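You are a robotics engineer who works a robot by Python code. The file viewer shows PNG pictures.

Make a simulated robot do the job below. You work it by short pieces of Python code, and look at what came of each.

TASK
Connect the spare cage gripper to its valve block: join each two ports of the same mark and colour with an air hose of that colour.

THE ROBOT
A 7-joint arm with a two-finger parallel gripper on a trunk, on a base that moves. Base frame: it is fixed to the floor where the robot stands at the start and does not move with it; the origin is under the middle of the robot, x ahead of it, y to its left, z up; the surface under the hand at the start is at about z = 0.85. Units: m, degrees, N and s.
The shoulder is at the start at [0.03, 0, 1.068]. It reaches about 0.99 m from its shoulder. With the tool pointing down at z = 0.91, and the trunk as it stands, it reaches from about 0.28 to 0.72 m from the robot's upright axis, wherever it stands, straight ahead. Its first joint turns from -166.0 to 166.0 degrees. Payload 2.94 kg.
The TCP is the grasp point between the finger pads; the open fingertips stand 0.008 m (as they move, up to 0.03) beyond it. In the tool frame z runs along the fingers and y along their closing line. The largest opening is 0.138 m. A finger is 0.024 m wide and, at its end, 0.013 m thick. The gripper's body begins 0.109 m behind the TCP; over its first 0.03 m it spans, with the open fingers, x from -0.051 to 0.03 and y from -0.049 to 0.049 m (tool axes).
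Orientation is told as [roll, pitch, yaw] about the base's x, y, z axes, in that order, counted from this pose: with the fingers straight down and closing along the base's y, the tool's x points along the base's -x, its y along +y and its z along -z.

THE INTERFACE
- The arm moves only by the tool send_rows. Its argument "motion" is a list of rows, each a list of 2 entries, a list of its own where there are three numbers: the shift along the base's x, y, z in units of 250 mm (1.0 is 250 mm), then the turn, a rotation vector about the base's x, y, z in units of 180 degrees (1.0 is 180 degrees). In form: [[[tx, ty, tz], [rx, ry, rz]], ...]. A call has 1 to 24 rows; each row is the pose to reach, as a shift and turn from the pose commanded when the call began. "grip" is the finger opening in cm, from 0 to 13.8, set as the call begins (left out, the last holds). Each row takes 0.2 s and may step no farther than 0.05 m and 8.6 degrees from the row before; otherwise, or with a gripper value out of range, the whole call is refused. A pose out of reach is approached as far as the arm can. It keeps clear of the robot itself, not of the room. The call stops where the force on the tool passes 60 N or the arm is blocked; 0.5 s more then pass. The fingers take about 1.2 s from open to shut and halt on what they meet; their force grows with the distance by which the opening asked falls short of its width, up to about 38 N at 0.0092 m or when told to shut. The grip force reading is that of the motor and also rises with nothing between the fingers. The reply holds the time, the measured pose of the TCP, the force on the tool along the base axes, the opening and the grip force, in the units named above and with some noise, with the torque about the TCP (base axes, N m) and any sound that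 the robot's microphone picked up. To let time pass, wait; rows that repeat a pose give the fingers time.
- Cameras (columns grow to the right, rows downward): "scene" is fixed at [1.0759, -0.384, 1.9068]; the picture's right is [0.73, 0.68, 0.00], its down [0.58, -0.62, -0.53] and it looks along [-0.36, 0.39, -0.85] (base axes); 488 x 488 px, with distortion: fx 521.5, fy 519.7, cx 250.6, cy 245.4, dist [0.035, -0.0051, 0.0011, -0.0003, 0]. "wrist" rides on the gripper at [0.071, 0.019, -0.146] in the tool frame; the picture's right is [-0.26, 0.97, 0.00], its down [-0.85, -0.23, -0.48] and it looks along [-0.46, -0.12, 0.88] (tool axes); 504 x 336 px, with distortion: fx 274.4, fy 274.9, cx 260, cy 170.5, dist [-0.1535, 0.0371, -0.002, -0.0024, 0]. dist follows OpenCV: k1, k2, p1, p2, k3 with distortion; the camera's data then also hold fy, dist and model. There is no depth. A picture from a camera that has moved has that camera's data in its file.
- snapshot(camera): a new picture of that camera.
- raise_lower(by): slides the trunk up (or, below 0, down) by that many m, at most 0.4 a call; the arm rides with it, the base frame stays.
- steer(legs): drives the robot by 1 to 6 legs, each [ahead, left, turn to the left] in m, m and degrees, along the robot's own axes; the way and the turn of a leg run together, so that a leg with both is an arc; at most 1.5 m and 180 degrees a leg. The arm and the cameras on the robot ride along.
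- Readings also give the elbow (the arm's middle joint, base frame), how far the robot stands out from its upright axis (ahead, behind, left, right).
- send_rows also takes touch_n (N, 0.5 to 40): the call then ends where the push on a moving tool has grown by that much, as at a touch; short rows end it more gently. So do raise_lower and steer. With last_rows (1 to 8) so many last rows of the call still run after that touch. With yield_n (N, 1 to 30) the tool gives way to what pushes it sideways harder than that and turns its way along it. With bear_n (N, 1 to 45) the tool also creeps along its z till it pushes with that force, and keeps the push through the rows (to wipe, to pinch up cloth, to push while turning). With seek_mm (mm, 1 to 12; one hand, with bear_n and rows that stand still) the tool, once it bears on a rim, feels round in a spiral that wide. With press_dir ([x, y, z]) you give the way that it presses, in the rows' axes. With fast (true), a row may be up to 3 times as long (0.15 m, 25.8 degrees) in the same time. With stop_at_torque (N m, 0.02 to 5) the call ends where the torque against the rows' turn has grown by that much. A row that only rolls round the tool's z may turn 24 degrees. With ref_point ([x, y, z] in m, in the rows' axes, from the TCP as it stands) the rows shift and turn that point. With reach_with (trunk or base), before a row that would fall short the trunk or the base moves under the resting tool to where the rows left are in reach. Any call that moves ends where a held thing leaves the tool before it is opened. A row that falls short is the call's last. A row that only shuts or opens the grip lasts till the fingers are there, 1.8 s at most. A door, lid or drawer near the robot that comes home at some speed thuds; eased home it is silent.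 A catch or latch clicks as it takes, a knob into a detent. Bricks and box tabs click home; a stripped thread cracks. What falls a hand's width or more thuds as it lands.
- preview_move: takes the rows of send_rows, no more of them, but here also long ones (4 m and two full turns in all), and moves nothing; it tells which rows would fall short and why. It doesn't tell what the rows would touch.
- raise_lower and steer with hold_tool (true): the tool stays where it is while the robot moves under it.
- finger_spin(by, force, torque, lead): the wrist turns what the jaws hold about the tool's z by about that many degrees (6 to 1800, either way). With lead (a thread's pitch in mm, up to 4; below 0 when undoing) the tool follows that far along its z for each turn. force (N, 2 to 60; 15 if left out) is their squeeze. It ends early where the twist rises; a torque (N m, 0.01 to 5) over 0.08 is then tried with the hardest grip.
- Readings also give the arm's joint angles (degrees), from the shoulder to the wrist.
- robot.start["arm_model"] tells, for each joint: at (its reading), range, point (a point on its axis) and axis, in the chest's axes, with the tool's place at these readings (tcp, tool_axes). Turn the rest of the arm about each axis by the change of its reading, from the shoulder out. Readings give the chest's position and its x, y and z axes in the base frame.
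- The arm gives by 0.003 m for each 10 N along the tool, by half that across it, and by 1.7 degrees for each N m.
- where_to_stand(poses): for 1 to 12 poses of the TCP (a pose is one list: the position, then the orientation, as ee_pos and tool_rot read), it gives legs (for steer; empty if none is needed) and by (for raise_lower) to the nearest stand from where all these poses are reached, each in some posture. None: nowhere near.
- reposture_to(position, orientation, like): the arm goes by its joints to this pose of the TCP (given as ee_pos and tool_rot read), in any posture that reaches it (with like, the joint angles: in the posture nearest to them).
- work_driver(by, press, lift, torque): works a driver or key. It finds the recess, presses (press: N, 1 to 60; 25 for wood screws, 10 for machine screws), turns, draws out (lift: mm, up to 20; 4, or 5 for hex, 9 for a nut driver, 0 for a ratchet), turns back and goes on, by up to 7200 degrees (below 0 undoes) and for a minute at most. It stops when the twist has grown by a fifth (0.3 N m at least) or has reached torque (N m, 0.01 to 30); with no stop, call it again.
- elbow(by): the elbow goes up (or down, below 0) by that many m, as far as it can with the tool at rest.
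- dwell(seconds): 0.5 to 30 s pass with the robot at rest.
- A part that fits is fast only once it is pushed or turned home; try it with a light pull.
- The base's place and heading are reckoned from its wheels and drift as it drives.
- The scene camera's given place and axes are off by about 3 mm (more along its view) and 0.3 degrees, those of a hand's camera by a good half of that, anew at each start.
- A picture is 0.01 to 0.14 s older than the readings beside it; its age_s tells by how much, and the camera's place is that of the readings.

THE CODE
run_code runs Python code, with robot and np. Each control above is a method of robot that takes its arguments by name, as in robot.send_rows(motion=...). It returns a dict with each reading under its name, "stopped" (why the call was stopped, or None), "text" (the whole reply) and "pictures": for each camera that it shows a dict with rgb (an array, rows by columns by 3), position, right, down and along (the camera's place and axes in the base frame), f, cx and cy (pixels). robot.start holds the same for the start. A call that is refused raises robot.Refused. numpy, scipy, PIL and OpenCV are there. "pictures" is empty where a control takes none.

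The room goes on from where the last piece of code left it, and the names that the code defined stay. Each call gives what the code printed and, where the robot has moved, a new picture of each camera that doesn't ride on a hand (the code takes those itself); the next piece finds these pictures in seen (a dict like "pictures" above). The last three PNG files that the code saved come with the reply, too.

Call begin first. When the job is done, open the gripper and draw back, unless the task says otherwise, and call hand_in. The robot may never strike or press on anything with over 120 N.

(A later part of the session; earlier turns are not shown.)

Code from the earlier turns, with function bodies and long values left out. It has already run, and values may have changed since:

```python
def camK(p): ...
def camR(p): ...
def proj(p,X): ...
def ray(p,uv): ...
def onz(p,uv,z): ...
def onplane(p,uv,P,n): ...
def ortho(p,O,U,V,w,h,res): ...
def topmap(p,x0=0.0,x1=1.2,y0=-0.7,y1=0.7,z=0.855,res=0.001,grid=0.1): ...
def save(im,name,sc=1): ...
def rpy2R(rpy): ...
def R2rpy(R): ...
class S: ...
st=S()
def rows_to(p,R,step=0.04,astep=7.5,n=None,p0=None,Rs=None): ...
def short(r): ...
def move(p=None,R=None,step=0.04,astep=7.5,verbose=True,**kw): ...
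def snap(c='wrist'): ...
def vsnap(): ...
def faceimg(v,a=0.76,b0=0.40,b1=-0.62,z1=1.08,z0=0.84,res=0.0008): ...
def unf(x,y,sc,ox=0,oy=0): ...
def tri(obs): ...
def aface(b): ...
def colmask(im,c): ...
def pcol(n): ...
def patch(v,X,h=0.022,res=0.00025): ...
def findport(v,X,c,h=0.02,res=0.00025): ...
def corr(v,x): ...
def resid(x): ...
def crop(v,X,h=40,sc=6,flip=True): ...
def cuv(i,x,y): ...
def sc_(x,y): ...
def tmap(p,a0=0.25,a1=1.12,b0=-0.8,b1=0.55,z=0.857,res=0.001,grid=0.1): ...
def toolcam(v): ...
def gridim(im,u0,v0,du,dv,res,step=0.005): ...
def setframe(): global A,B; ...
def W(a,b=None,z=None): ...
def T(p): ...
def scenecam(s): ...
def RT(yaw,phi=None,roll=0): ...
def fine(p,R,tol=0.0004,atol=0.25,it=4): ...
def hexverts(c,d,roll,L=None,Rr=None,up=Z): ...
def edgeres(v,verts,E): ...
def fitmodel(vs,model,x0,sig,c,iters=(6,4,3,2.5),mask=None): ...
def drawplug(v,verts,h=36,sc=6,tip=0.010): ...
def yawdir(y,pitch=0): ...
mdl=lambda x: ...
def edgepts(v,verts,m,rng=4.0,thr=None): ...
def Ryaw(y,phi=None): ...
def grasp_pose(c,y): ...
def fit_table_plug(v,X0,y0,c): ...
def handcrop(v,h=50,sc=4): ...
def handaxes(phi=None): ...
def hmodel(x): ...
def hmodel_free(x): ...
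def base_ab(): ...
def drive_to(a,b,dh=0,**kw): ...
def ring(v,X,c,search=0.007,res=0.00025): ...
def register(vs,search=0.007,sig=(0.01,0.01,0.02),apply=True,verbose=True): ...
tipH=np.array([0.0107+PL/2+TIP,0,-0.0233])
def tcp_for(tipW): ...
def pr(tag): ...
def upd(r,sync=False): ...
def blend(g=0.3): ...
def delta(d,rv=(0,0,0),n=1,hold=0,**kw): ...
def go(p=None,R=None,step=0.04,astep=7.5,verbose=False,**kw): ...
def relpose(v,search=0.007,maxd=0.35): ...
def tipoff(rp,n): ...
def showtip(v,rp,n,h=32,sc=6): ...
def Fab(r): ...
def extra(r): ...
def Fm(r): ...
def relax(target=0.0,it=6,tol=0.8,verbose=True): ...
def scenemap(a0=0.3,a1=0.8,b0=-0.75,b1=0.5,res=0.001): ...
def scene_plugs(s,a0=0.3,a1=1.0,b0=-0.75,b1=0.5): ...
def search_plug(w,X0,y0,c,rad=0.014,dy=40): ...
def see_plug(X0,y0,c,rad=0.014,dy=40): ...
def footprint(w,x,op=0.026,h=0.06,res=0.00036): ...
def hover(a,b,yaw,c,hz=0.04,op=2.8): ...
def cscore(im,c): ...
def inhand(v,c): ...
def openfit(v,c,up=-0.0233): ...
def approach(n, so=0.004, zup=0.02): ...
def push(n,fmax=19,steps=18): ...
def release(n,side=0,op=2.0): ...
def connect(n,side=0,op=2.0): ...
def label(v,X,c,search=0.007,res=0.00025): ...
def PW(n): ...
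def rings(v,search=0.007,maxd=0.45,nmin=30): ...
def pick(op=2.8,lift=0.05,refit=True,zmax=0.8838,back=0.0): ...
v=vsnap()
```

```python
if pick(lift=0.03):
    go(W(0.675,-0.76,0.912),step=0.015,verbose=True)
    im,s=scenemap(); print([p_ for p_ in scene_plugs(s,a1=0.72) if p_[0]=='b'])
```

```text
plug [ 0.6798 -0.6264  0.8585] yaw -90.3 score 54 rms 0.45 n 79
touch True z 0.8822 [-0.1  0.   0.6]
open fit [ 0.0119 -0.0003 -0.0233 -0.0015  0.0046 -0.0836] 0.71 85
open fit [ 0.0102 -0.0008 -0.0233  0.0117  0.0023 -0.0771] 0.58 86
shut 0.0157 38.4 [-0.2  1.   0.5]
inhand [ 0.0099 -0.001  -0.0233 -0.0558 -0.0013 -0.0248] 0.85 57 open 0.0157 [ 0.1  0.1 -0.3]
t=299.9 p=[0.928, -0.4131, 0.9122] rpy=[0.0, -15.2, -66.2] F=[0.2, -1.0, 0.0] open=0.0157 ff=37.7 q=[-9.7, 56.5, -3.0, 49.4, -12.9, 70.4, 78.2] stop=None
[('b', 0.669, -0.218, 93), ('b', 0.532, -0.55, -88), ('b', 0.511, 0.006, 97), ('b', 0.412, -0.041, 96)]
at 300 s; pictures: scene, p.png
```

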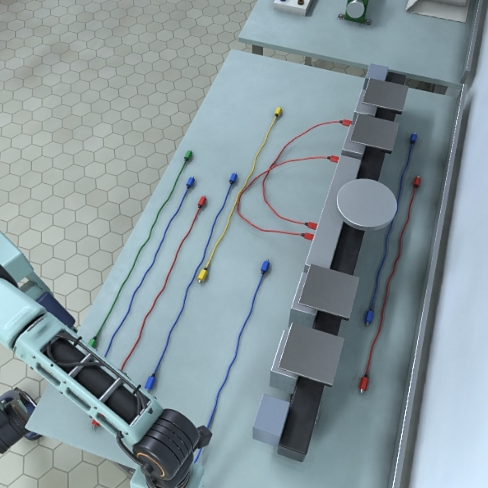

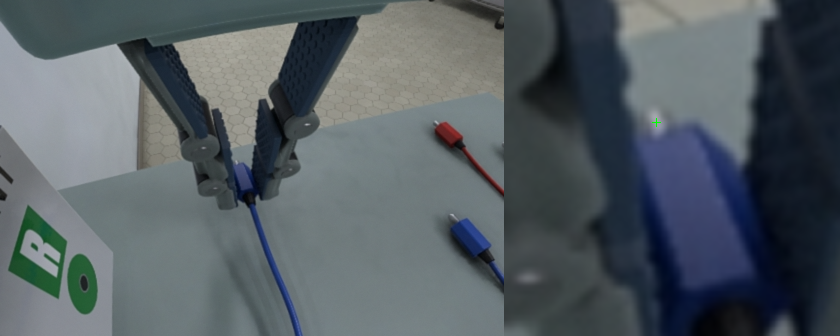

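```python
go(W(0.65,-0.68,1.03),RT(-65),step=0.02); go(W(0.65,-0.55,1.10),RT(-25),step=0.02); go(W(0.655,-0.44,1.06),RT(0),step=0.02)
print(connect('C4b'))
im,s=scenemap(); print([p_ for p_ in scene_plugs(s,a1=0.72)])
```

```text
reg ['vR', 'C3b', 'L_C3b', 'C3r', 'L_C3r', 'Rv', 'L_Rv'] da,db,dz mm [ 0.8  1.5 -0.1] dth -0.12 rms px 0.03
 off [-15.7   0.1  -1. ] 0.03 7 [-0.05  0.11 -0.09] [ 0.2 -0.  -0. ]
 off [-7.8 -0.  -0.3] 0.04 6 [ 0.02  0.03 -0.05] [-0.1  0.1 -0.2]
 off [-3.7 -0.1  0.2] 0.04 6 [-0.03  0.1  -0.07] [-0.3  0.4 -0.3]
  0 [-2.3  0.3  0.3] [-0.3  0.1 -0.2] 
  1 [-0.3 -0.3  0.2] [-1.2 -1.2 -0.5] 
  2 [ 0.4 -0.3  0.2] [-2.7 -1.3 -0.1] 
  3 [ 1.6 -0.3  0.2] [-4.7 -1.2  0.1] 
  4 [ 2.8 -0.3  0.2] [-7.2 -1.4  0.2] 
  5 [ 3.3 -0.3  0.1] [-9.1 -0.8  0.6] 
  6 [ 3.9 -0.3  0.2] [-11.3  -1.1   0.8] 
  7 [ 7.1 -0.3  0.1] [-10.1  -0.8  -0.3] ['heard: snap']
  8 [ 8.3 -0.3  0. ] [-12.9  -0.3  -0.2] 
  9 [ 8.3 -0.3 -0. ] [-16.7  -0.9   1.9] 
  10 [ 8.3 -0.3 -0.1] [-19.9  -0.2   1.2] 
pull [ 8.4 -0.3  0. ] [ 4.9  0.7 -0.7]
open 0.0197 0.0 [ 0.2 -0.1 -0.1] []
lift None [-0.  -0.3  0.3] []
True
[('r', 0.465, -0.646, -91), ('r', 0.462, -0.09, 93), ('b', 0.647, -0.202, 110), ('b', 0.532, -0.55, -88), ('b', 0.511, 0.006, 95), ('b', 0.417, -0.598, -90), ('b', 0.412, -0.042, 95), ('g', 0.381, -0.516, -88), ('g', 0.372, 0.041, 95), ('y', 0.55, 0.272, 91)]
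at 338 s; pictures: scene, a.png
```

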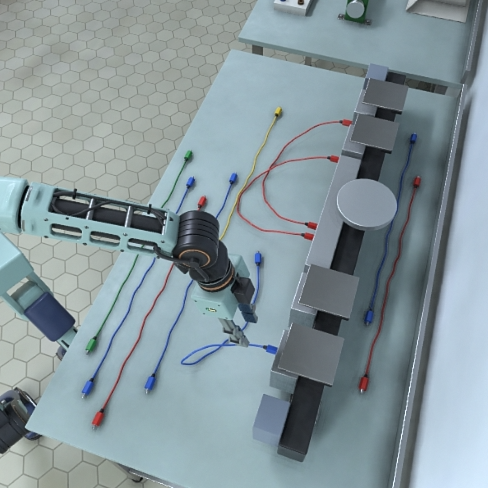

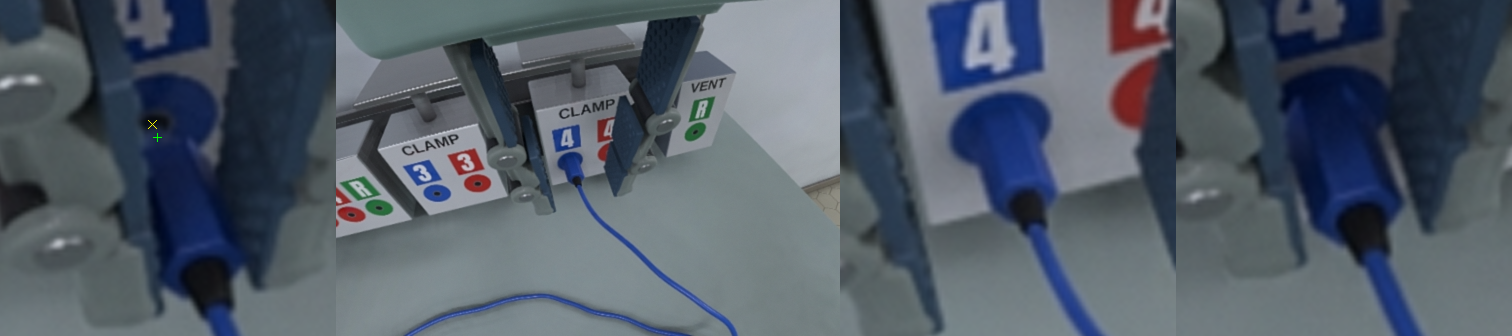

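```python
go(W(0.62,-0.45,1.04),RT(20))
drive_to(0.01,-0.2)
v=vsnap(); register([v])
go(W(0.64,-0.21,1.02),RT(105))
save(hover(0.649,-0.202,108,'b',hz=0.05),'a.png')
```

```text
base (array([ 0.0048, -0.2016]), 0.3) stop None
reg ['L_C2r', 'vP', 'L_vP', 'vb4', 'L_vb4', 'L_vr1', 'L_vr2', 'vR', 'C3b', 'L_C3b', 'C3r', 'L_C3r'] da,db,dz mm [-3.3 -4.3 -0.9] dth -0.15 rms px 0.11
t=347.1 p=[0.6822, 0.074, 0.932] rpy=[0.2, -15.1, 131.8] F=[0.2, 0.4, 0.2] open=0.0273 ff=0.3 q=[1.3, 56.4, 42.8, 57.5, -20.3, 80.0, -100.4] stop=None
plug [ 0.6486 -0.2042  0.8585] yaw 108.2 score 68 rms 0.20 n 72
at 348 s; pictures: scene, a.png
```

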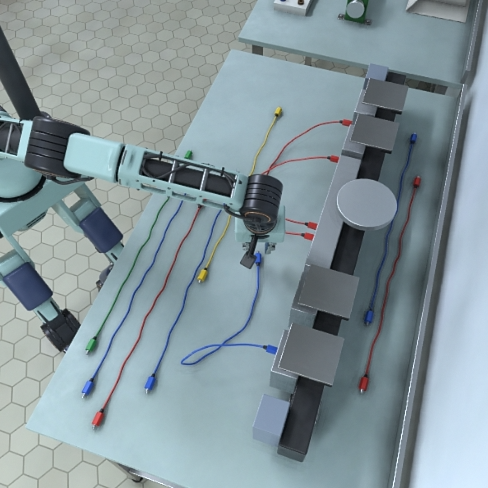

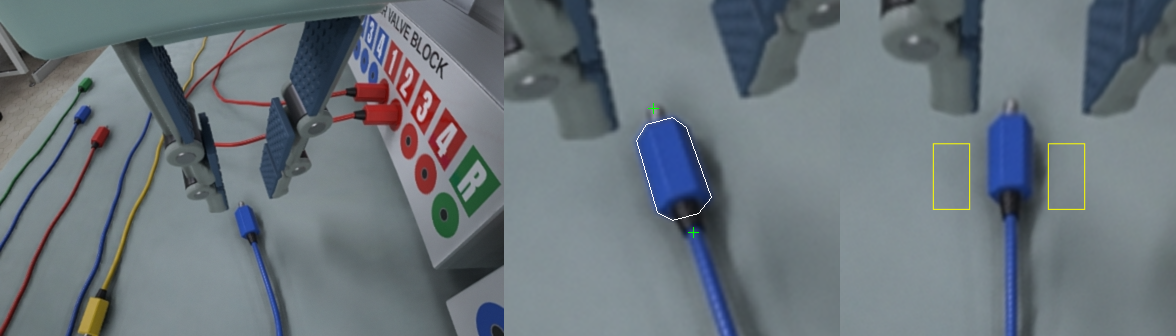

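```python
if pick():
    go(W(0.60,-0.20,1.02),RT(100),step=0.02)
    go(W(0.52,-0.06,1.03),RT(95),step=0.012,verbose=True)
```

```text
plug [ 0.6483 -0.2037  0.8585] yaw 108.4 score 65 rms 0.25 n 81
touch True z 0.8816 [ 0.1 -0.7  0. ]
open fit [ 0.0097  0.0009 -0.0233 -0.0418 -0.0014  0.0685] 0.67 85
open fit [ 0.0108 -0.0003 -0.0233 -0.0251 -0.0006  0.0251] 0.64 83
shut 0.0161 38.5 [-0.2  0.1 -0.4]
inhand [ 0.0107 -0.0005 -0.0233 -0.0162 -0.0015  0.2017] 0.82 73 open 0.0161 [ 0.1 -0.1 -0.5]
t=361.3 p=[0.4972, 0.1591, 1.0302] rpy=[-0.3, -15.0, 119.1] F=[-0.2, 0.2, 0.4] open=0.0161 ff=37.6 q=[2.6, 27.1, 49.1, 91.6, -6.3, 66.2, -74.4] stop=None
at 361 s; pictures: scene, p.png
```

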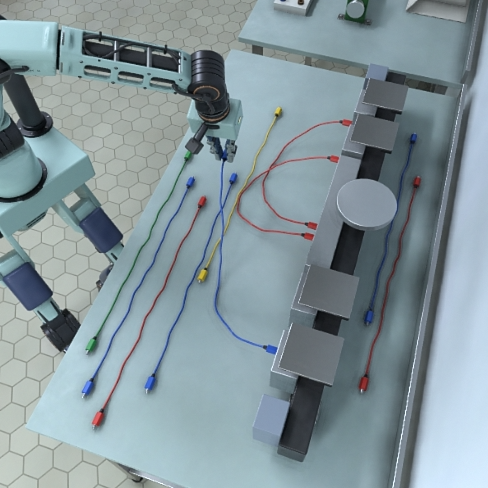

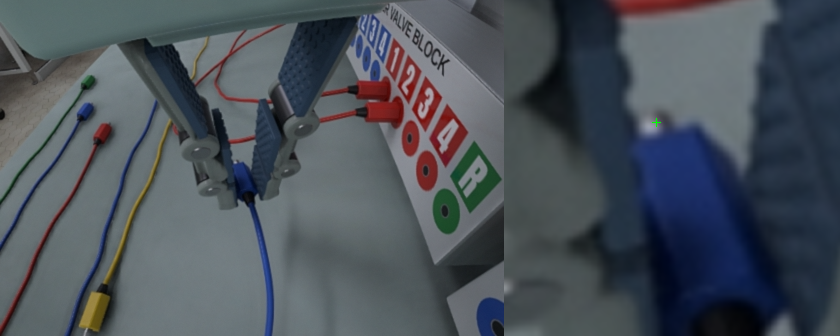

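```python
go(W(0.60,-0.06,1.02),RT(40),step=0.02); go(W(0.67,-0.085,1.0),RT(0),step=0.02)
print(connect('vb4',side=1))
go(W(0.50,0.05,1.10),RT(20))
im,s=scenemap(); print([p_ for p_ in scene_plugs(s,a1=0.72)]); save(im,'b.png')
```

```text
reg ['vP', 'L_vP', 'vb1', 'L_vb1', 'vb2', 'L_vb2', 'vr3', 'vr4', 'L_vr4', 'vR', 'L_vR', 'C3b', 'L_C3b', 'C3r', 'L_C3r'] da,db,dz mm [-0.1 -0.1 -0.8] dth 0.1 rms px 0.07
 off [-15.7   0.2  -0.6] 0.04 16 [-0.04 -0.02  0.22] [-0.   0.2 -0.8]
 off [-7.7 -0.5 -0.1] 0.06 15 [-0.04  0.01  0.22] [ 0.   0.1 -0.4]
 off [-3.6 -0.2 -0.1] 0.05 15 [-0.05  0.02  0.23] [0.2 0.2 0. ]
  0 [-1.8  0.1 -0.4] [-0.4 -0.9 -0.8] 
  1 [-0.3  0.  -0.3] [-2.3  0.3 -2.4] 
  2 [ 0.5  0.  -0.3] [-4.2  0.3 -1.8] 
  3 [ 2.   0.  -0.4] [-7.  -0.7 -0.2] 
  4 [ 2.5  0.  -0.4] [-9.  -0.9  0.1] 
  5 [ 3.2 -0.  -0.3] [-11.1  -0.4   0.4] 
  6 [ 6.1 -0.  -0.3] [-10.    0.2  -0.8] 
  7 [ 7.6  0.  -0.3] [-10.   -0.3  -0.4] ['heard: snap']
  8 [ 7.8 -0.  -0.3] [-14.5  -0.9   0.6] 
  9 [ 7.8 -0.  -0.3] [-17.5  -0.2   0.4] 
  10 [ 7.8 -0.  -0.4] [-22.4  -0.5   0.7] 
pull [ 7.7 -0.1 -0. ] [ 5.2  0.3 -0.7]
open 0.0196 0.1 [ 0.   0.  -0.1] []
lift None [ 0.4  0.2 -0.5] []
True
[('r', 0.465, -0.647, -92), ('r', 0.462, -0.09, 94), ('b', 0.532, -0.55, -88), ('b', 0.511, 0.006, 96), ('b', 0.417, -0.598, -93), ('b', 0.411, -0.042, 94), ('g', 0.541, -0.284, -90), ('g', 0.381, -0.515, -87), ('g', 0.372, 0.041, 96), ('y', 0.55, 0.272, 90), ('y', 0.54, -0.285, -91)]
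at 398 s; pictures: scene, a.png, b.png
```

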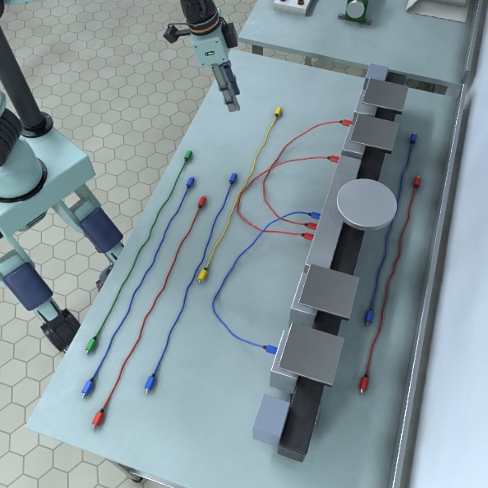

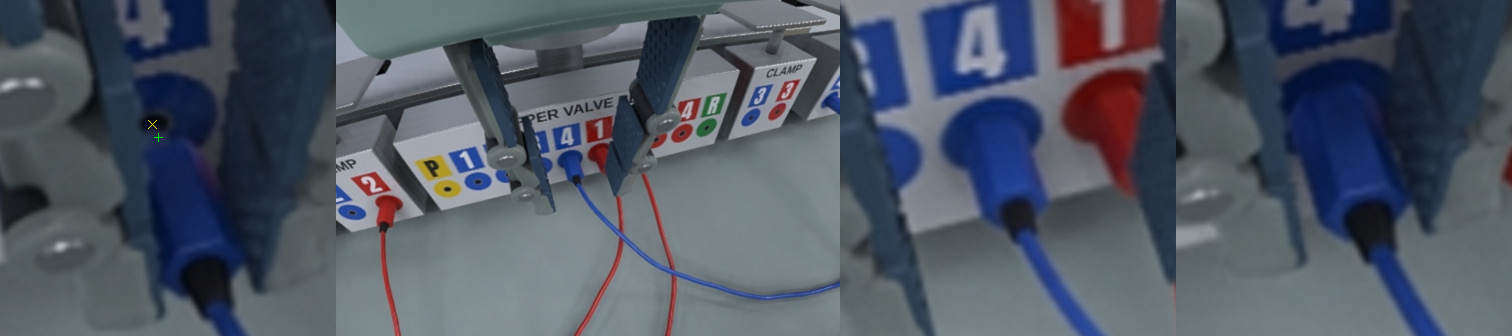

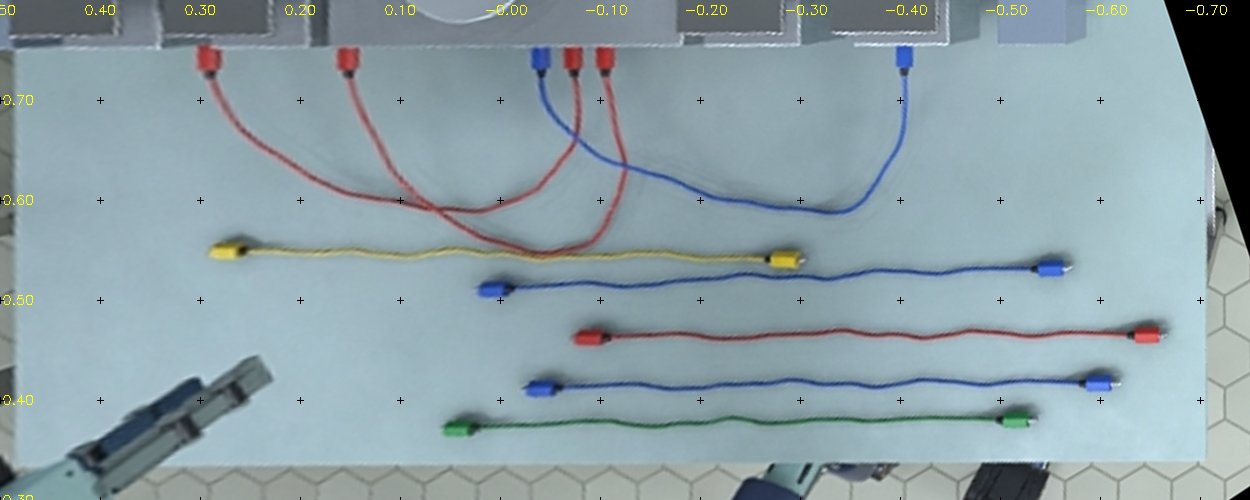

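```python
drive_to(0.01,0.28)
go(W(0.58,0.29,1.02),RT(10)); v=vsnap(); register([v],search=0.01)
go(W(0.55,0.27,1.0),RT(90))
save(hover(0.552,0.272,90,'y'),'a.png')
```

```text
base (array([0.0098, 0.2758]), -0.0) stop None
reg ['L_Pa', 'C1b', 'L_C1b', 'C2b', 'L_C2b', 'L_C2r', 'vP'] da,db,dz mm [ 0.  -0.9  0. ] dth -0.0 rms px 0.06
t=408.5 p=[0.3972, 0.4667, 0.9206] rpy=[0.2, -14.9, 114.0] F=[0.6, 0.3, -0.4] open=0.0273 ff=0.1 q=[8.0, 34.2, 32.7, 94.8, -3.4, 56.7, -91.9] stop=None
plug [0.5528 0.2691 0.8585] yaw 89.0 score 70 rms 0.68 n 76
at 409 s; pictures: scene, a.png
```

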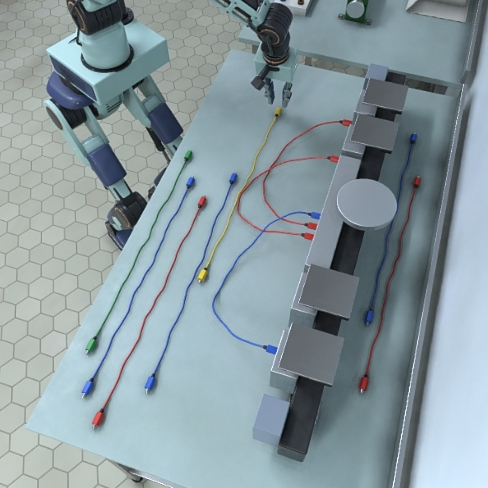

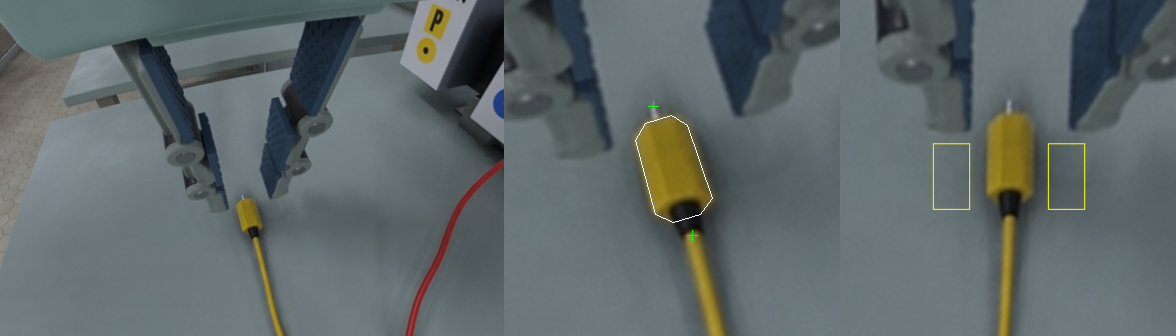

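```python
if pick():
    go(W(0.55,0.42,1.0),RT(90),step=0.015)
    go(W(0.53,0.50,1.17),RT(90,35),step=0.015,verbose=True)
    im,s=scenemap(); print([p_ for p_ in scene_plugs(s,a1=0.72)]); save(im,'b.png')
```

```text
plug [0.5523 0.2699 0.8585] yaw 87.9 score 66 rms 0.61 n 80
touch True z 0.8814 [-0.1 -0.1  1.1]
open fit [ 0.0105  0.     -0.0233 -0.0193  0.0036 -0.037 ] 0.66 86
shut 0.0161 37.3 [-0.5 -0.2  0.1]
inhand [ 0.0105 -0.0005 -0.0233 -0.0172 -0.0005  0.3285] 0.95 81 open 0.0161 [-0.  -0.1 -0.3]
t=423.1 p=[0.2806, 0.6752, 1.1706] rpy=[-0.2, -35.3, 114.2] F=[-1.2, 0.0, -0.3] open=0.0161 ff=38.5 q=[-0.3, 22.8, 45.9, 78.4, 17.8, 74.1, -75.1] stop=None
[('r', 0.465, -0.647, -93), ('r', 0.463, -0.09, 93), ('b', 0.532, -0.55, -88), ('b', 0.511, 0.006, 96), ('b', 0.417, -0.598, -91), ('b', 0.412, -0.042, 96), ('g', 0.381, -0.516, -91), ('g', 0.372, 0.041, 95), ('y', 0.536, 0.085, -89)]
at 423 s; pictures: scene, p.png, b.png
```

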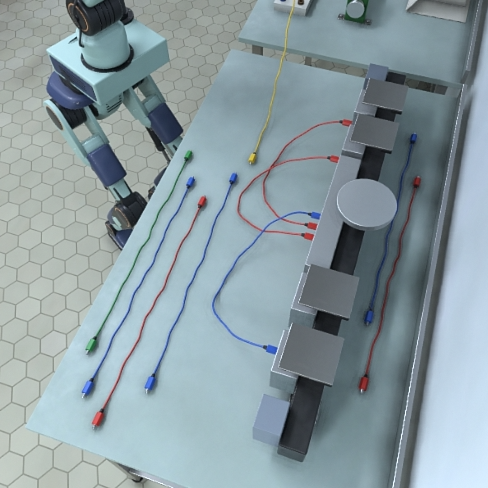

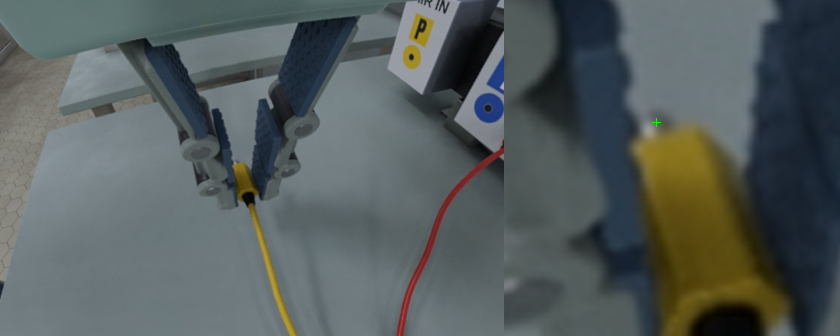

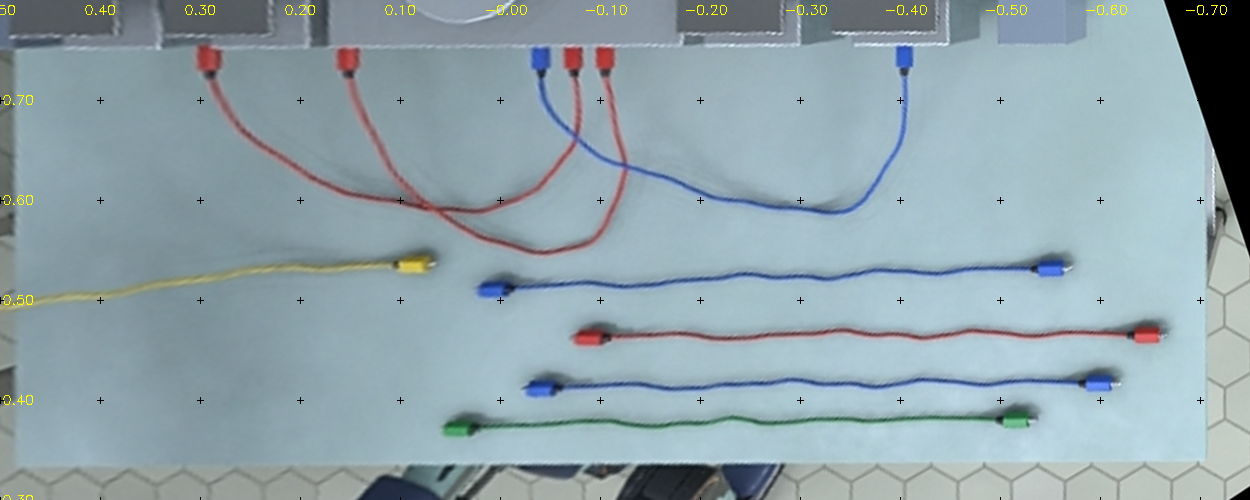

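```python
go(W(0.40,0.45,1.20),RT(90,45),step=0.015)
go(W(0.30,0.47,1.24),RT(100,50),step=0.012,verbose=True)
im,s=scenemap(); print([p_ for p_ in scene_plugs(s,a1=0.72) if p_[0]=='y'])
```

```text
t=428.8 p=[0.0822, 0.5531, 1.2407] rpy=[0.0, -49.7, 124.1] F=[0.1, 0.3, -0.1] open=0.0161 ff=37.9 q=[77.9, 31.9, 129.4, 111.1, 23.4, 73.6, -75.1] stop=None
[('y', 0.476, 0.177, -57)]
at 429 s; pictures: scene
```

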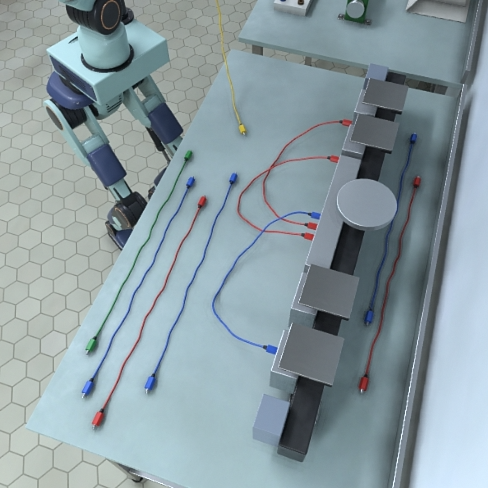

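```python
go(W(0.42,0.50,1.17),RT(85,35),step=0.015,verbose=True)
go(W(0.57,0.49,1.06),RT(45),step=0.015,verbose=True)
go(W(0.66,0.37,1.0),RT(0),step=0.015,verbose=True)
print(st.r['elbow'])
print(connect('Pa'))
im,s=scenemap(); print([p_ for p_ in scene_plugs(s,a1=0.72)])
```

```text
t=431.6 p=[0.1801, 0.6294, 1.1695] rpy=[-0.1, -34.9, 109.0] F=[0.2, -0.1, 0.4] open=0.0161 ff=37.7 q=[68.5, 6.1, 109.7, 102.8, 28.8, 67.8, -76.7] stop=None
t=435.4 p=[0.3218, 0.681, 1.0605] rpy=[-0.1, -15.0, 68.7] F=[-0.4, -0.1, -0.4] open=0.0161 ff=37.7 q=[-10.4, 27.8, 47.7, 84.8, -18.2, 61.6, -9.9] stop=None
t=438.0 p=[0.4529, 0.6092, 0.9999] rpy=[0.0, -15.4, 24.1] F=[-0.3, -0.2, -0.5] open=0.0161 ff=37.1 q=[-15.9, 34.0, 28.9, 79.5, -23.5, 56.6, 25.1] stop=None
[0.1433, 0.3384, 1.3475]
reg ['C1b', 'L_C1r', 'C2b', 'L_C2b', 'L_C2r', 'vP'] da,db,dz mm [-0.5 -0.6 -1.2] dth 0.07 rms px 0.06
 off [-16.1   0.5  -1.1] 0.04 6 [-0.08  0.05  0.07] [-0.1  0.4 -0.1]
 off [-8.1 -0.6 -0.1] 0.02 5 [-0.05  0.04  0.1 ] [-0.3 -0.  -0.3]
 off [-4.2  0.6  0.3] 0.03 4 [-0.09  0.06  0.04] [-0.1 -0.1 -0.2]
 off [-4.  -0.3  0.3] 0.04 4 [-0.1   0.04  0.02] [-0.1  0.1 -0.3]
  0 [-2.2 -0.2  0.2] [-0.   0.1 -0.1] 
  1 [-0.3 -0.7 -0.1] [-1.9 -0.1  0.4] 
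  2 [ 0.5 -0.6  0.2] [-3.8 -0.6 -0.2] 
  3 [ 1.7 -0.6  0.1] [-5.6 -0.4  1.5] 
  4 [ 2.3 -0.4  0.3] [-8.6 -0.4 -0.2] 
  5 [ 3.2 -0.6  0.1] [-10.5   0.5   0.5] 
  6 [ 3.8 -0.5  0.2] [-12.9  -0.1   0.8] 
  7 [ 6.9 -0.3  0.5] [-9.6 -0.4 -0. ] ['heard: snap']
  8 [ 8.2 -0.7 -0.1] [-14.7  -0.5   0.1] 
  9 [ 7.8 -0.4  0.2] [-17.3   0.1   0.6] 
  10 [ 8.1 -0.3 -0.2] [-21.7  -1.2   1.1] 
pull [ 7.8 -0.2  0.2] [ 4.5  1.  -0.8]
open 0.0196 0.0 [ 0.  -0.3 -0. ] []
lift None [-0.6  0.7 -0.6] []
True
[('r', 0.465, -0.647, -91), ('r', 0.462, -0.09, 93), ('b', 0.532, -0.55, -88), ('b', 0.511, 0.006, 96), ('b', 0.417, -0.598, -94), ('b', 0.412, -0.042, 97), ('g', 0.381, -0.516, -92), ('g', 0.372, 0.041, 94), ('y', 0.475, 0.176, -51)]
at 472 s; pictures: scene, a.png
```

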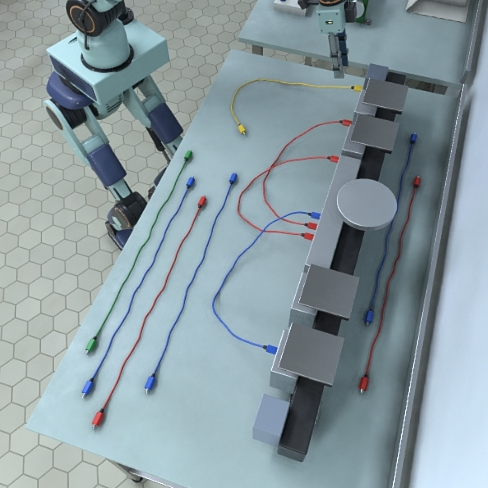

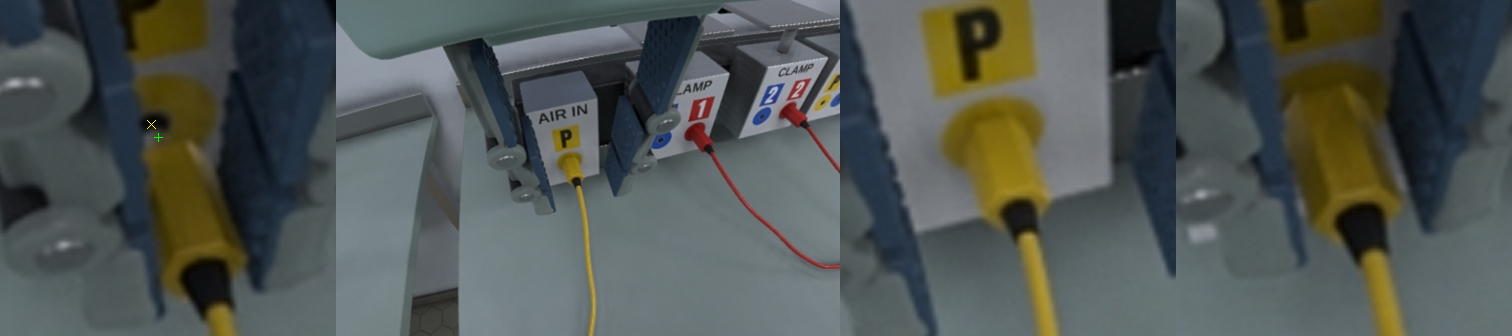

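```python
def station(b,a=0.01,look=None):
    cur=T(st.p); bb=base_ab()[0][1]
    go(W(0.60,bb,max(1.03,min(cur[2],1.1))),RT(0))
    drive_to(a,b)
    v=vsnap(); register([v],search=0.011)
station(-0.12)
go(W(0.52,0.0,1.0),RT(90))
save(hover(0.513,0.005,95,'b'),'a.png')
```

```text
base (array([ 0.014 , -0.1145]), -0.0) stop None
reg ['C2b', 'L_C2r', 'vP', 'L_vP', 'vb1', 'L_vb1', 'vb2', 'L_vr1', 'L_vr2', 'vr3', 'L_vr3', 'C3b', 'C3r', 'L_C3r'] da,db,dz mm [ 0.2  2.4 -0.6] dth -0.01 rms px 0.07
t=481.7 p=[0.4704, 0.2053, 0.9217] rpy=[-0.1, -14.8, 119.2] F=[-0.3, 0.4, 0.2] open=0.0275 ff=0.1 q=[9.9, 36.7, 54.6, 103.0, -18.4, 52.6, -70.2] stop=None
plug [0.5134 0.0029 0.8585] yaw 91.8 score 70 rms 0.26 n 74
at 482 s; pictures: scene, a.png
```

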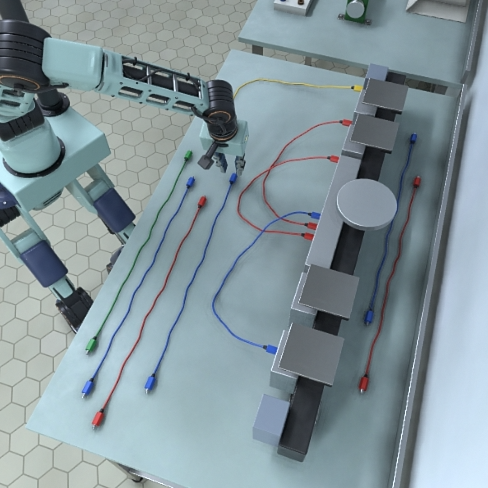

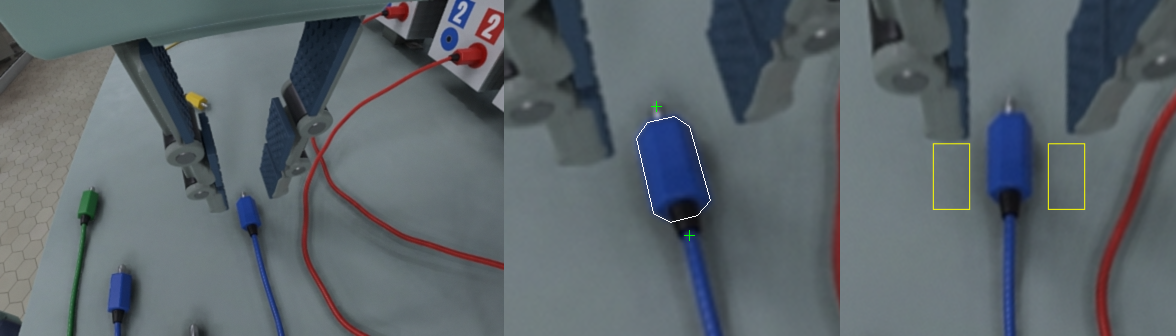

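```python
if pick():
    go(W(0.515,-0.05,1.05),RT(85),step=0.02); go(W(0.66,-0.06,1.04),RT(0),step=0.02)
    print(connect('vb3',side=1))
    im,s=scenemap(); print([p_ for p_ in scene_plugs(s,a1=0.72)])
```

```text
plug [0.5142 0.0038 0.8585] yaw 92.0 score 67 rms 0.25 n 81
touch True z 0.8822 [ 0.1 -0.3  0.9]
open fit [ 0.009   0.001  -0.0233 -0.0136 -0.0002  0.0231] 0.58 85
open fit [ 0.0114 -0.0004 -0.0233 -0.0074 -0.0006 -0.0164] 0.49 85
shut 0.0163 37.3 [-0.6  0.3  1. ]
inhand [ 0.0115 -0.0003 -0.0233  0.0034 -0.0011  0.0555] 0.78 68 open 0.0163 [-0.  -0.1 -0.4]
reg ['C2b', 'L_C2r', 'vP', 'L_vP', 'vb1', 'L_vb1', 'vb3', 'vr3', 'L_vr3', 'vr4', 'L_vr4', 'vR', 'L_vR', 'C3b', 'L_C3b', 'C3r', 'L_C3r'] da,db,dz mm [ 0.5  0.6 -1.1] dth -0.0 rms px 0.09
 off [-16.1   1.6  -1.2] 0.05 13 [ 0.17 -0.05  0.21] [ 0.4 -0.2 -0.3]
 off [-8.1 -0.2 -0.1] 0.05 12 [ 0.17 -0.05  0.22] [-0.   0.2 -0. ]
 off [-3.8  0.1  0.2] 0.05 12 [ 0.17 -0.03  0.22] [-0.4  0.1 -0.3]
  0 [-2.1  0.1  0.3] [-0.3  0.3 -0.1] 
  1 [-1.  -0.1  0.6] [-1.9 -0.2  0.6] 
  2 [ 0.2 -0.1  0.5] [-3.5  0.2  1.5] 
  3 [ 1.  -0.1  0.6] [-6.4  0.2  0.8] 
  4 [ 2.2 -0.1  0.6] [-8.5 -0.5  0.1] 
  5 [ 2.8 -0.1  0.6] [-10.1  -0.9   0.7] 
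  6 [ 3.5 -0.1  0.6] [-13.   -0.8   1.2] 
  7 [ 7.2 -0.1  0.5] [-9.8  0.4  0.5] ['heard: snap']
  8 [ 7.6 -0.1  0.5] [-13.8  -0.5   0.5] 
  9 [ 7.6 -0.1  0.4] [-17.4  -0.6   0.3] 
  10 [ 7.7 -0.1  0.2] [-22.3  -0.6   0.7] 
pull [ 7.7 -0.1  0.4] [ 4.7  0.1 -1.4]
open 0.0195 0.8 [-0.1 -0.2  0.1] []
lift None [0.4 0.6 0.5] []
True
[('r', 0.465, -0.647, -93), ('r', 0.463, -0.09, 92), ('b', 0.529, -0.505, -93), ('b', 0.417, -0.598, -94), ('b', 0.411, -0.042, 95), ('g', 0.381, -0.516, -94), ('g', 0.372, 0.041, 96), ('y', 0.475, 0.176, -50)]
at 529 s; pictures: scene, p.png, a.png
```

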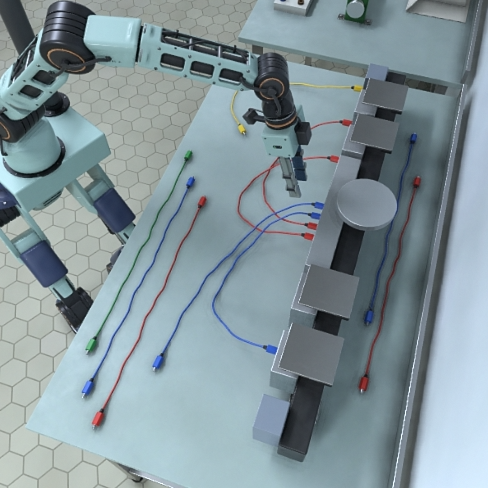

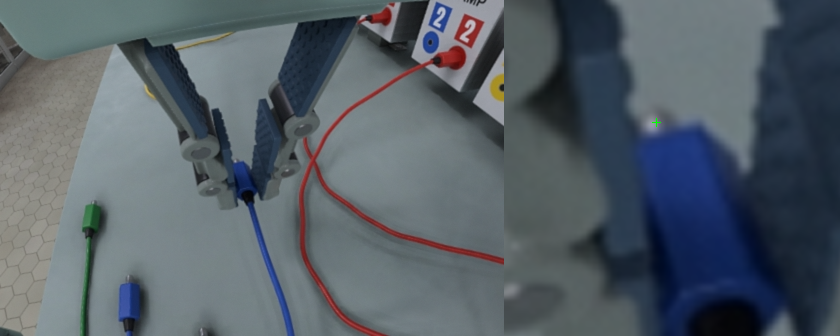

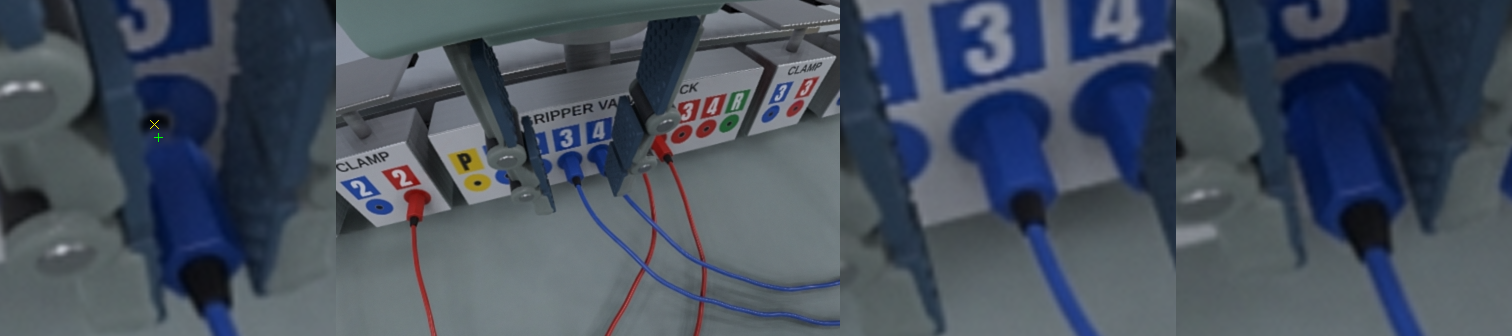

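```python
station(-0.33)
go(W(0.53,-0.48,1.0),RT(-85))
save(hover(0.531,-0.506,-90,'b'),'a.png')
```

```text
base (array([ 0.0065, -0.3308]), 0.0) stop None
reg ['L_vb4', 'L_vr1', 'L_vr2', 'vr3', 'L_vr3', 'vr4', 'L_vr4', 'L_C3b', 'C3r', 'L_C3r', 'Rv', 'L_Rv'] da,db,dz mm [ 0.5 -0.4 -0.4] dth -0.04 rms px 0.08
t=537.5 p=[0.6849, -0.2311, 0.9223] rpy=[0.1, -15.1, -66.1] F=[-1.1, 0.5, -0.5] open=0.0276 ff=0.1 q=[-11.8, 28.0, 3.5, 98.6, -20.8, 52.9, 93.5] stop=None
plug [ 0.5304 -0.5062  0.8585] yaw -93.1 score 58 rms 0.28 n 74
at 538 s; pictures: scene, a.png
```

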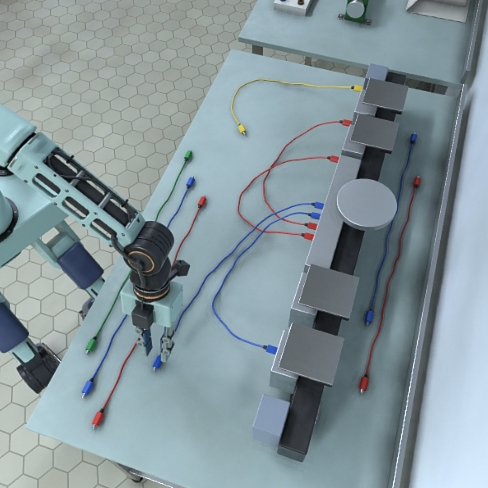

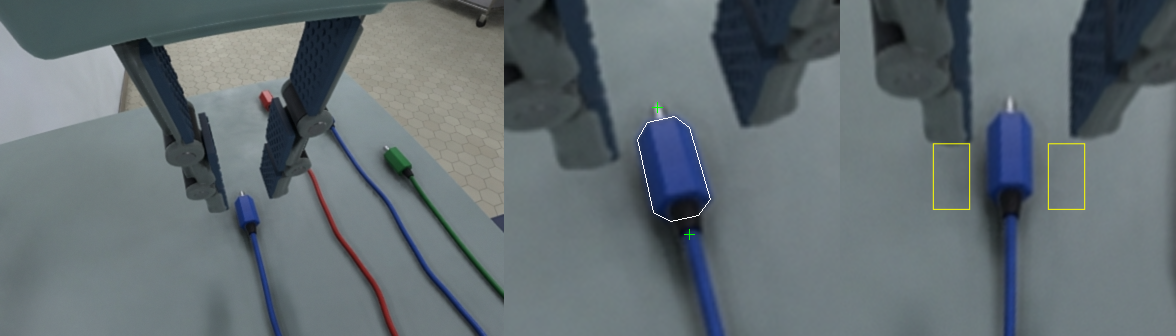

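```python
if pick():
    go(W(0.56,-0.42,1.02),RT(-55),step=0.02); go(W(0.665,-0.305,1.01),RT(0),step=0.02)
    ok=connect('C3b'); print(ok)
    if ok:
        go(W(0.50,-0.15,1.03),RT(60))
        save(hover(0.464,-0.09,92,'r'),'b.png')
```

```text
plug [ 0.5298 -0.5074  0.8585] yaw -93.4 score 53 rms 0.34 n 79
touch True z 0.8806 [-1.4  1.1  0.3]
open fit [ 0.0099  0.0008 -0.0233 -0.001  -0.0006 -0.0579] 0.42 85
open fit [ 0.0113  0.0002 -0.0233  0.0017 -0.     -0.0657] 0.41 85
shut 0.016 37.9 [-0.7 -0.   0. ]
inhand [ 0.0109 -0.0008 -0.0233 -0.0094 -0.0007 -0.0024] 0.83 57 open 0.016 [ 0.2  0.1 -0.2]
reg ['L_vr2', 'vr3', 'L_vr3', 'vr4', 'L_vr4', 'vR', 'L_vR', 'L_C4b', 'C4r', 'L_C4r', 'Rv', 'L_Rv'] da,db,dz mm [ 0.1 -1.7 -0.2] dth -0.0 rms px 0.07
 off [-15.7  -1.8  -0.8] 0.04 9 [-0.24 -0.08  0.02] [-0.7 -0.2 -0. ]
 off [-8.2 -0.5  0.4] 0.03 9 [-0.27 -0.07  0.01] [-0.2 -0.  -0.4]
 off [-3.6  0.8 -0.2] 0.04 9 [-0.26 -0.05  0.02] [-0.  -0.3 -0.2]
 off [-3.3 -0.1 -0.4] 0.04 9 [-0.23 -0.11  0.04] [-0.2  0.1 -0.3]
  0 [-1.7  0.   0.3] [ 0.  -0.6 -0.1] 
  1 [-0.5  0.   0.3] [-2.2 -1.3 -0.3] 
  2 [ 0.2 -0.   0.3] [-3.7 -0.1 -0.1] 
  3 [ 1.  -0.   0.3] [-5.  -0.7  1.5] 
  4 [2.3 0.  0.3] [-8.2 -0.7  1.5] 
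  5 [3.  0.  0.3] [-10.3  -1.2   0.9] 
  6 [ 3.8 -0.   0.3] [-13.   -0.6   0.7] 
  7 [ 7.2 -0.   0.2] [-10.   -0.4   0. ] ['heard: snap']
  8 [ 7.8 -0.   0.2] [-13.8  -0.8   0.5] 
  9 [ 7.9 -0.   0.1] [-18.3   0.4   1. ] 
  10 [ 7.9 -0.  -0.1] [-22.   -0.2   1.9] 
pull [ 7.8 -0.1  0.2] [ 3.6  1.2 -2.2]
open 0.0198 0.0 [-0.1  0.1  0.1] []
lift None [ 0.5  0.4 -0.4] []
True
t=590.4 p=[0.4662, 0.1, 0.9222] rpy=[-0.1, -15.2, 116.1] F=[-0.1, -0.7, 0.6] open=0.0275 ff=0.1 q=[-2.0, 34.5, 56.4, 107.2, -20.2, 46.6, -51.3] stop=None
plug [ 0.4651 -0.0903  0.8585] yaw 90.2 score 92 rms 0.17 n 73
at 591 s; pictures: scene, p.png, a.png, b.png
```

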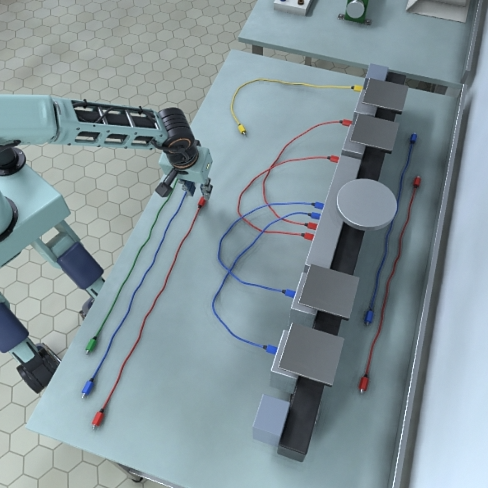

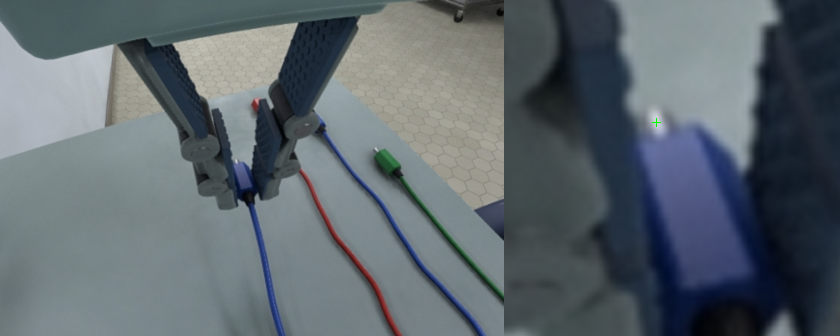

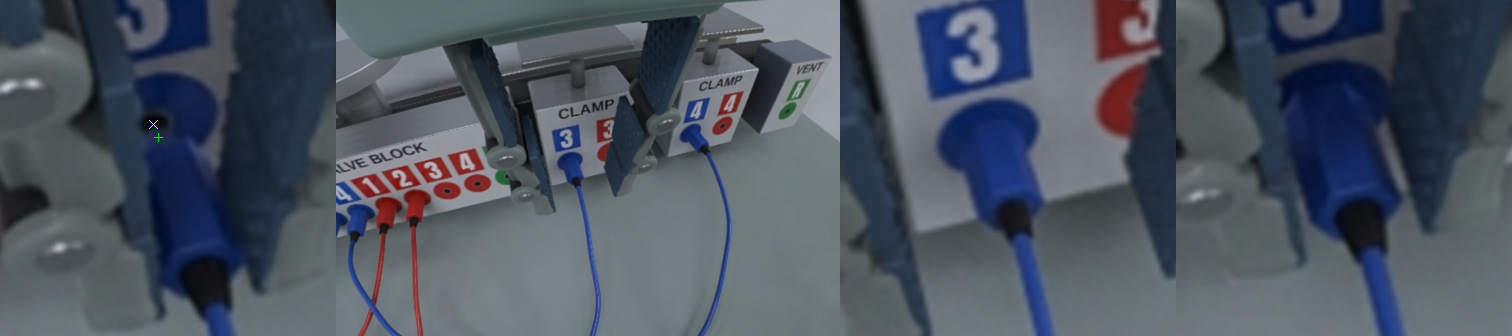

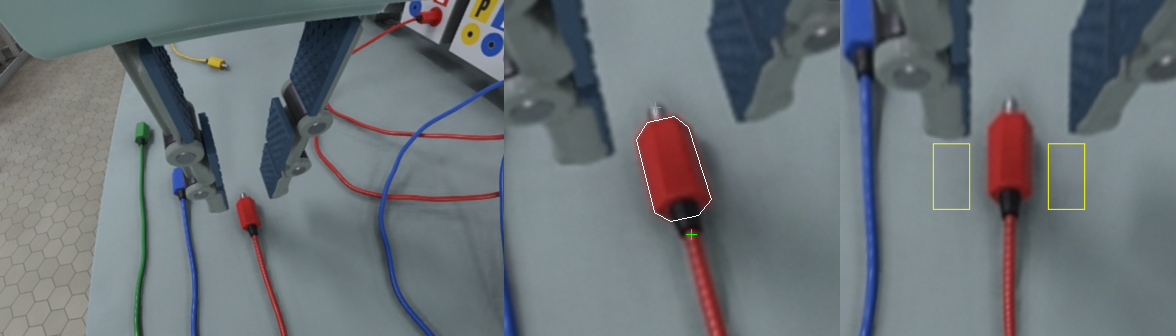

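```python
if pick():
    go(W(0.48,-0.12,1.06),RT(80),step=0.02); go(W(0.66,-0.18,1.04),RT(0),step=0.02)
    ok=connect('vr3',side=-1); print(ok)
    im,s=scenemap(); L=[p_ for p_ in scene_plugs(s,a1=0.72)]; print(L)
    if ok:
        q=[p_ for p_ in L if p_[0]=='r' and p_[2]<-0.4][0]
        go(W(0.55,-0.45,1.04),RT(-60))
        save(hover(q[1]+0.002,q[2],q[3],'r'),'b.png')
```

```text
plug [ 0.4648 -0.0904  0.8585] yaw 90.7 score 90 rms 0.67 n 79
touch True z 0.8818 [ 0.   0.  -0.4]
open fit [ 0.0099  0.001  -0.0233  0.0129 -0.0029  0.2072] 0.58 83
open fit [ 0.0112  0.0004 -0.0233 -0.0043 -0.0019  0.2469] 0.59 82
shut 0.0159 37.5 [ 0.2  0.1 -0.5]
inhand [ 0.0112 -0.0006 -0.0233 -0.0113 -0.0006  0.3178] 0.86 80 open 0.0159 [-0.5  0.  -0.4]
reg ['vb1', 'vb2', 'L_vb2', 'L_vb3', 'L_vb4', 'L_vr1', 'L_C3b', 'C3r', 'L_C3r', 'L_C4b', 'C4r'] da,db,dz mm [ 0.1  1.2 -0.8] dth -0.08 rms px 0.12
 off [-15.5   0.3   0.4] 0.06 9 [-0.    0.16  0.15] [ 0.4 -0.1  0. ]
 off [-8.1 -0.  -0.2] 0.06 8 [0.03 0.11 0.17] [ 0.4 -0.   0.1]
 off [-4.1  0.3 -0.1] 0.08 8 [0.04 0.11 0.17] [0.1 0.  0.1]
  0 [-1.9  0.  -0.5] [-0.2  0.2 -0.9] 
  1 [-0.7 -0.  -0.5] [-2.1  1.4 -1.8] 
  2 [ 0.4 -0.  -0.5] [-3.8  1.2 -1.2] 
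  3 [ 1.8 -0.  -0.5] [-6.7  0.1 -0.5] 
  4 [ 2.5 -0.  -0.5] [-8.8 -0.2 -0.2] 
  5 [ 3.  -0.  -0.5] [-10.8  -0.9   0.2] 
  6 [ 3.8 -0.  -0.5] [-13.8  -1.    0.1] 
  7 [ 7.6 -0.1 -0.4] [-10.1  -0.4  -0.7] ['heard: snap']
  8 [ 7.6 -0.1 -0.4] [-13.   -0.5  -0.6] 
  9 [ 7.7 -0.1 -0.4] [-16.9  -0.7   2. ] 
  10 [ 7.7 -0.1 -0.4] [-21.   -1.8   0.4] 
pull [ 7.6 -0.1 -0.1] [ 4.6  1.3 -1.1]
open 0.0197 0.0 [ 0.2 -0.4  0. ] []
lift None [ 0.6 -0.6 -0.6] []
True
[('r', 0.466, -0.602, -100), ('b', 0.417, -0.598, -90), ('b', 0.411, -0.042, 94), ('g', 0.381, -0.515, -89), ('g', 0.372, 0.041, 95)]
t=640.8 p=[0.6686, -0.3439, 0.9209] rpy=[-0.2, -15.0, -76.0] F=[0.2, 0.1, 0.3] open=0.0274 ff=0.0 q=[-1.9, 25.4, 0.0, 103.0, -19.4, 50.2, 90.5] stop=None
plug [ 0.4669 -0.6039  0.8585] yaw -100.0 score 77 rms 0.22 n 73
at 641 s; pictures: scene, p.png, a.png, b.png
```

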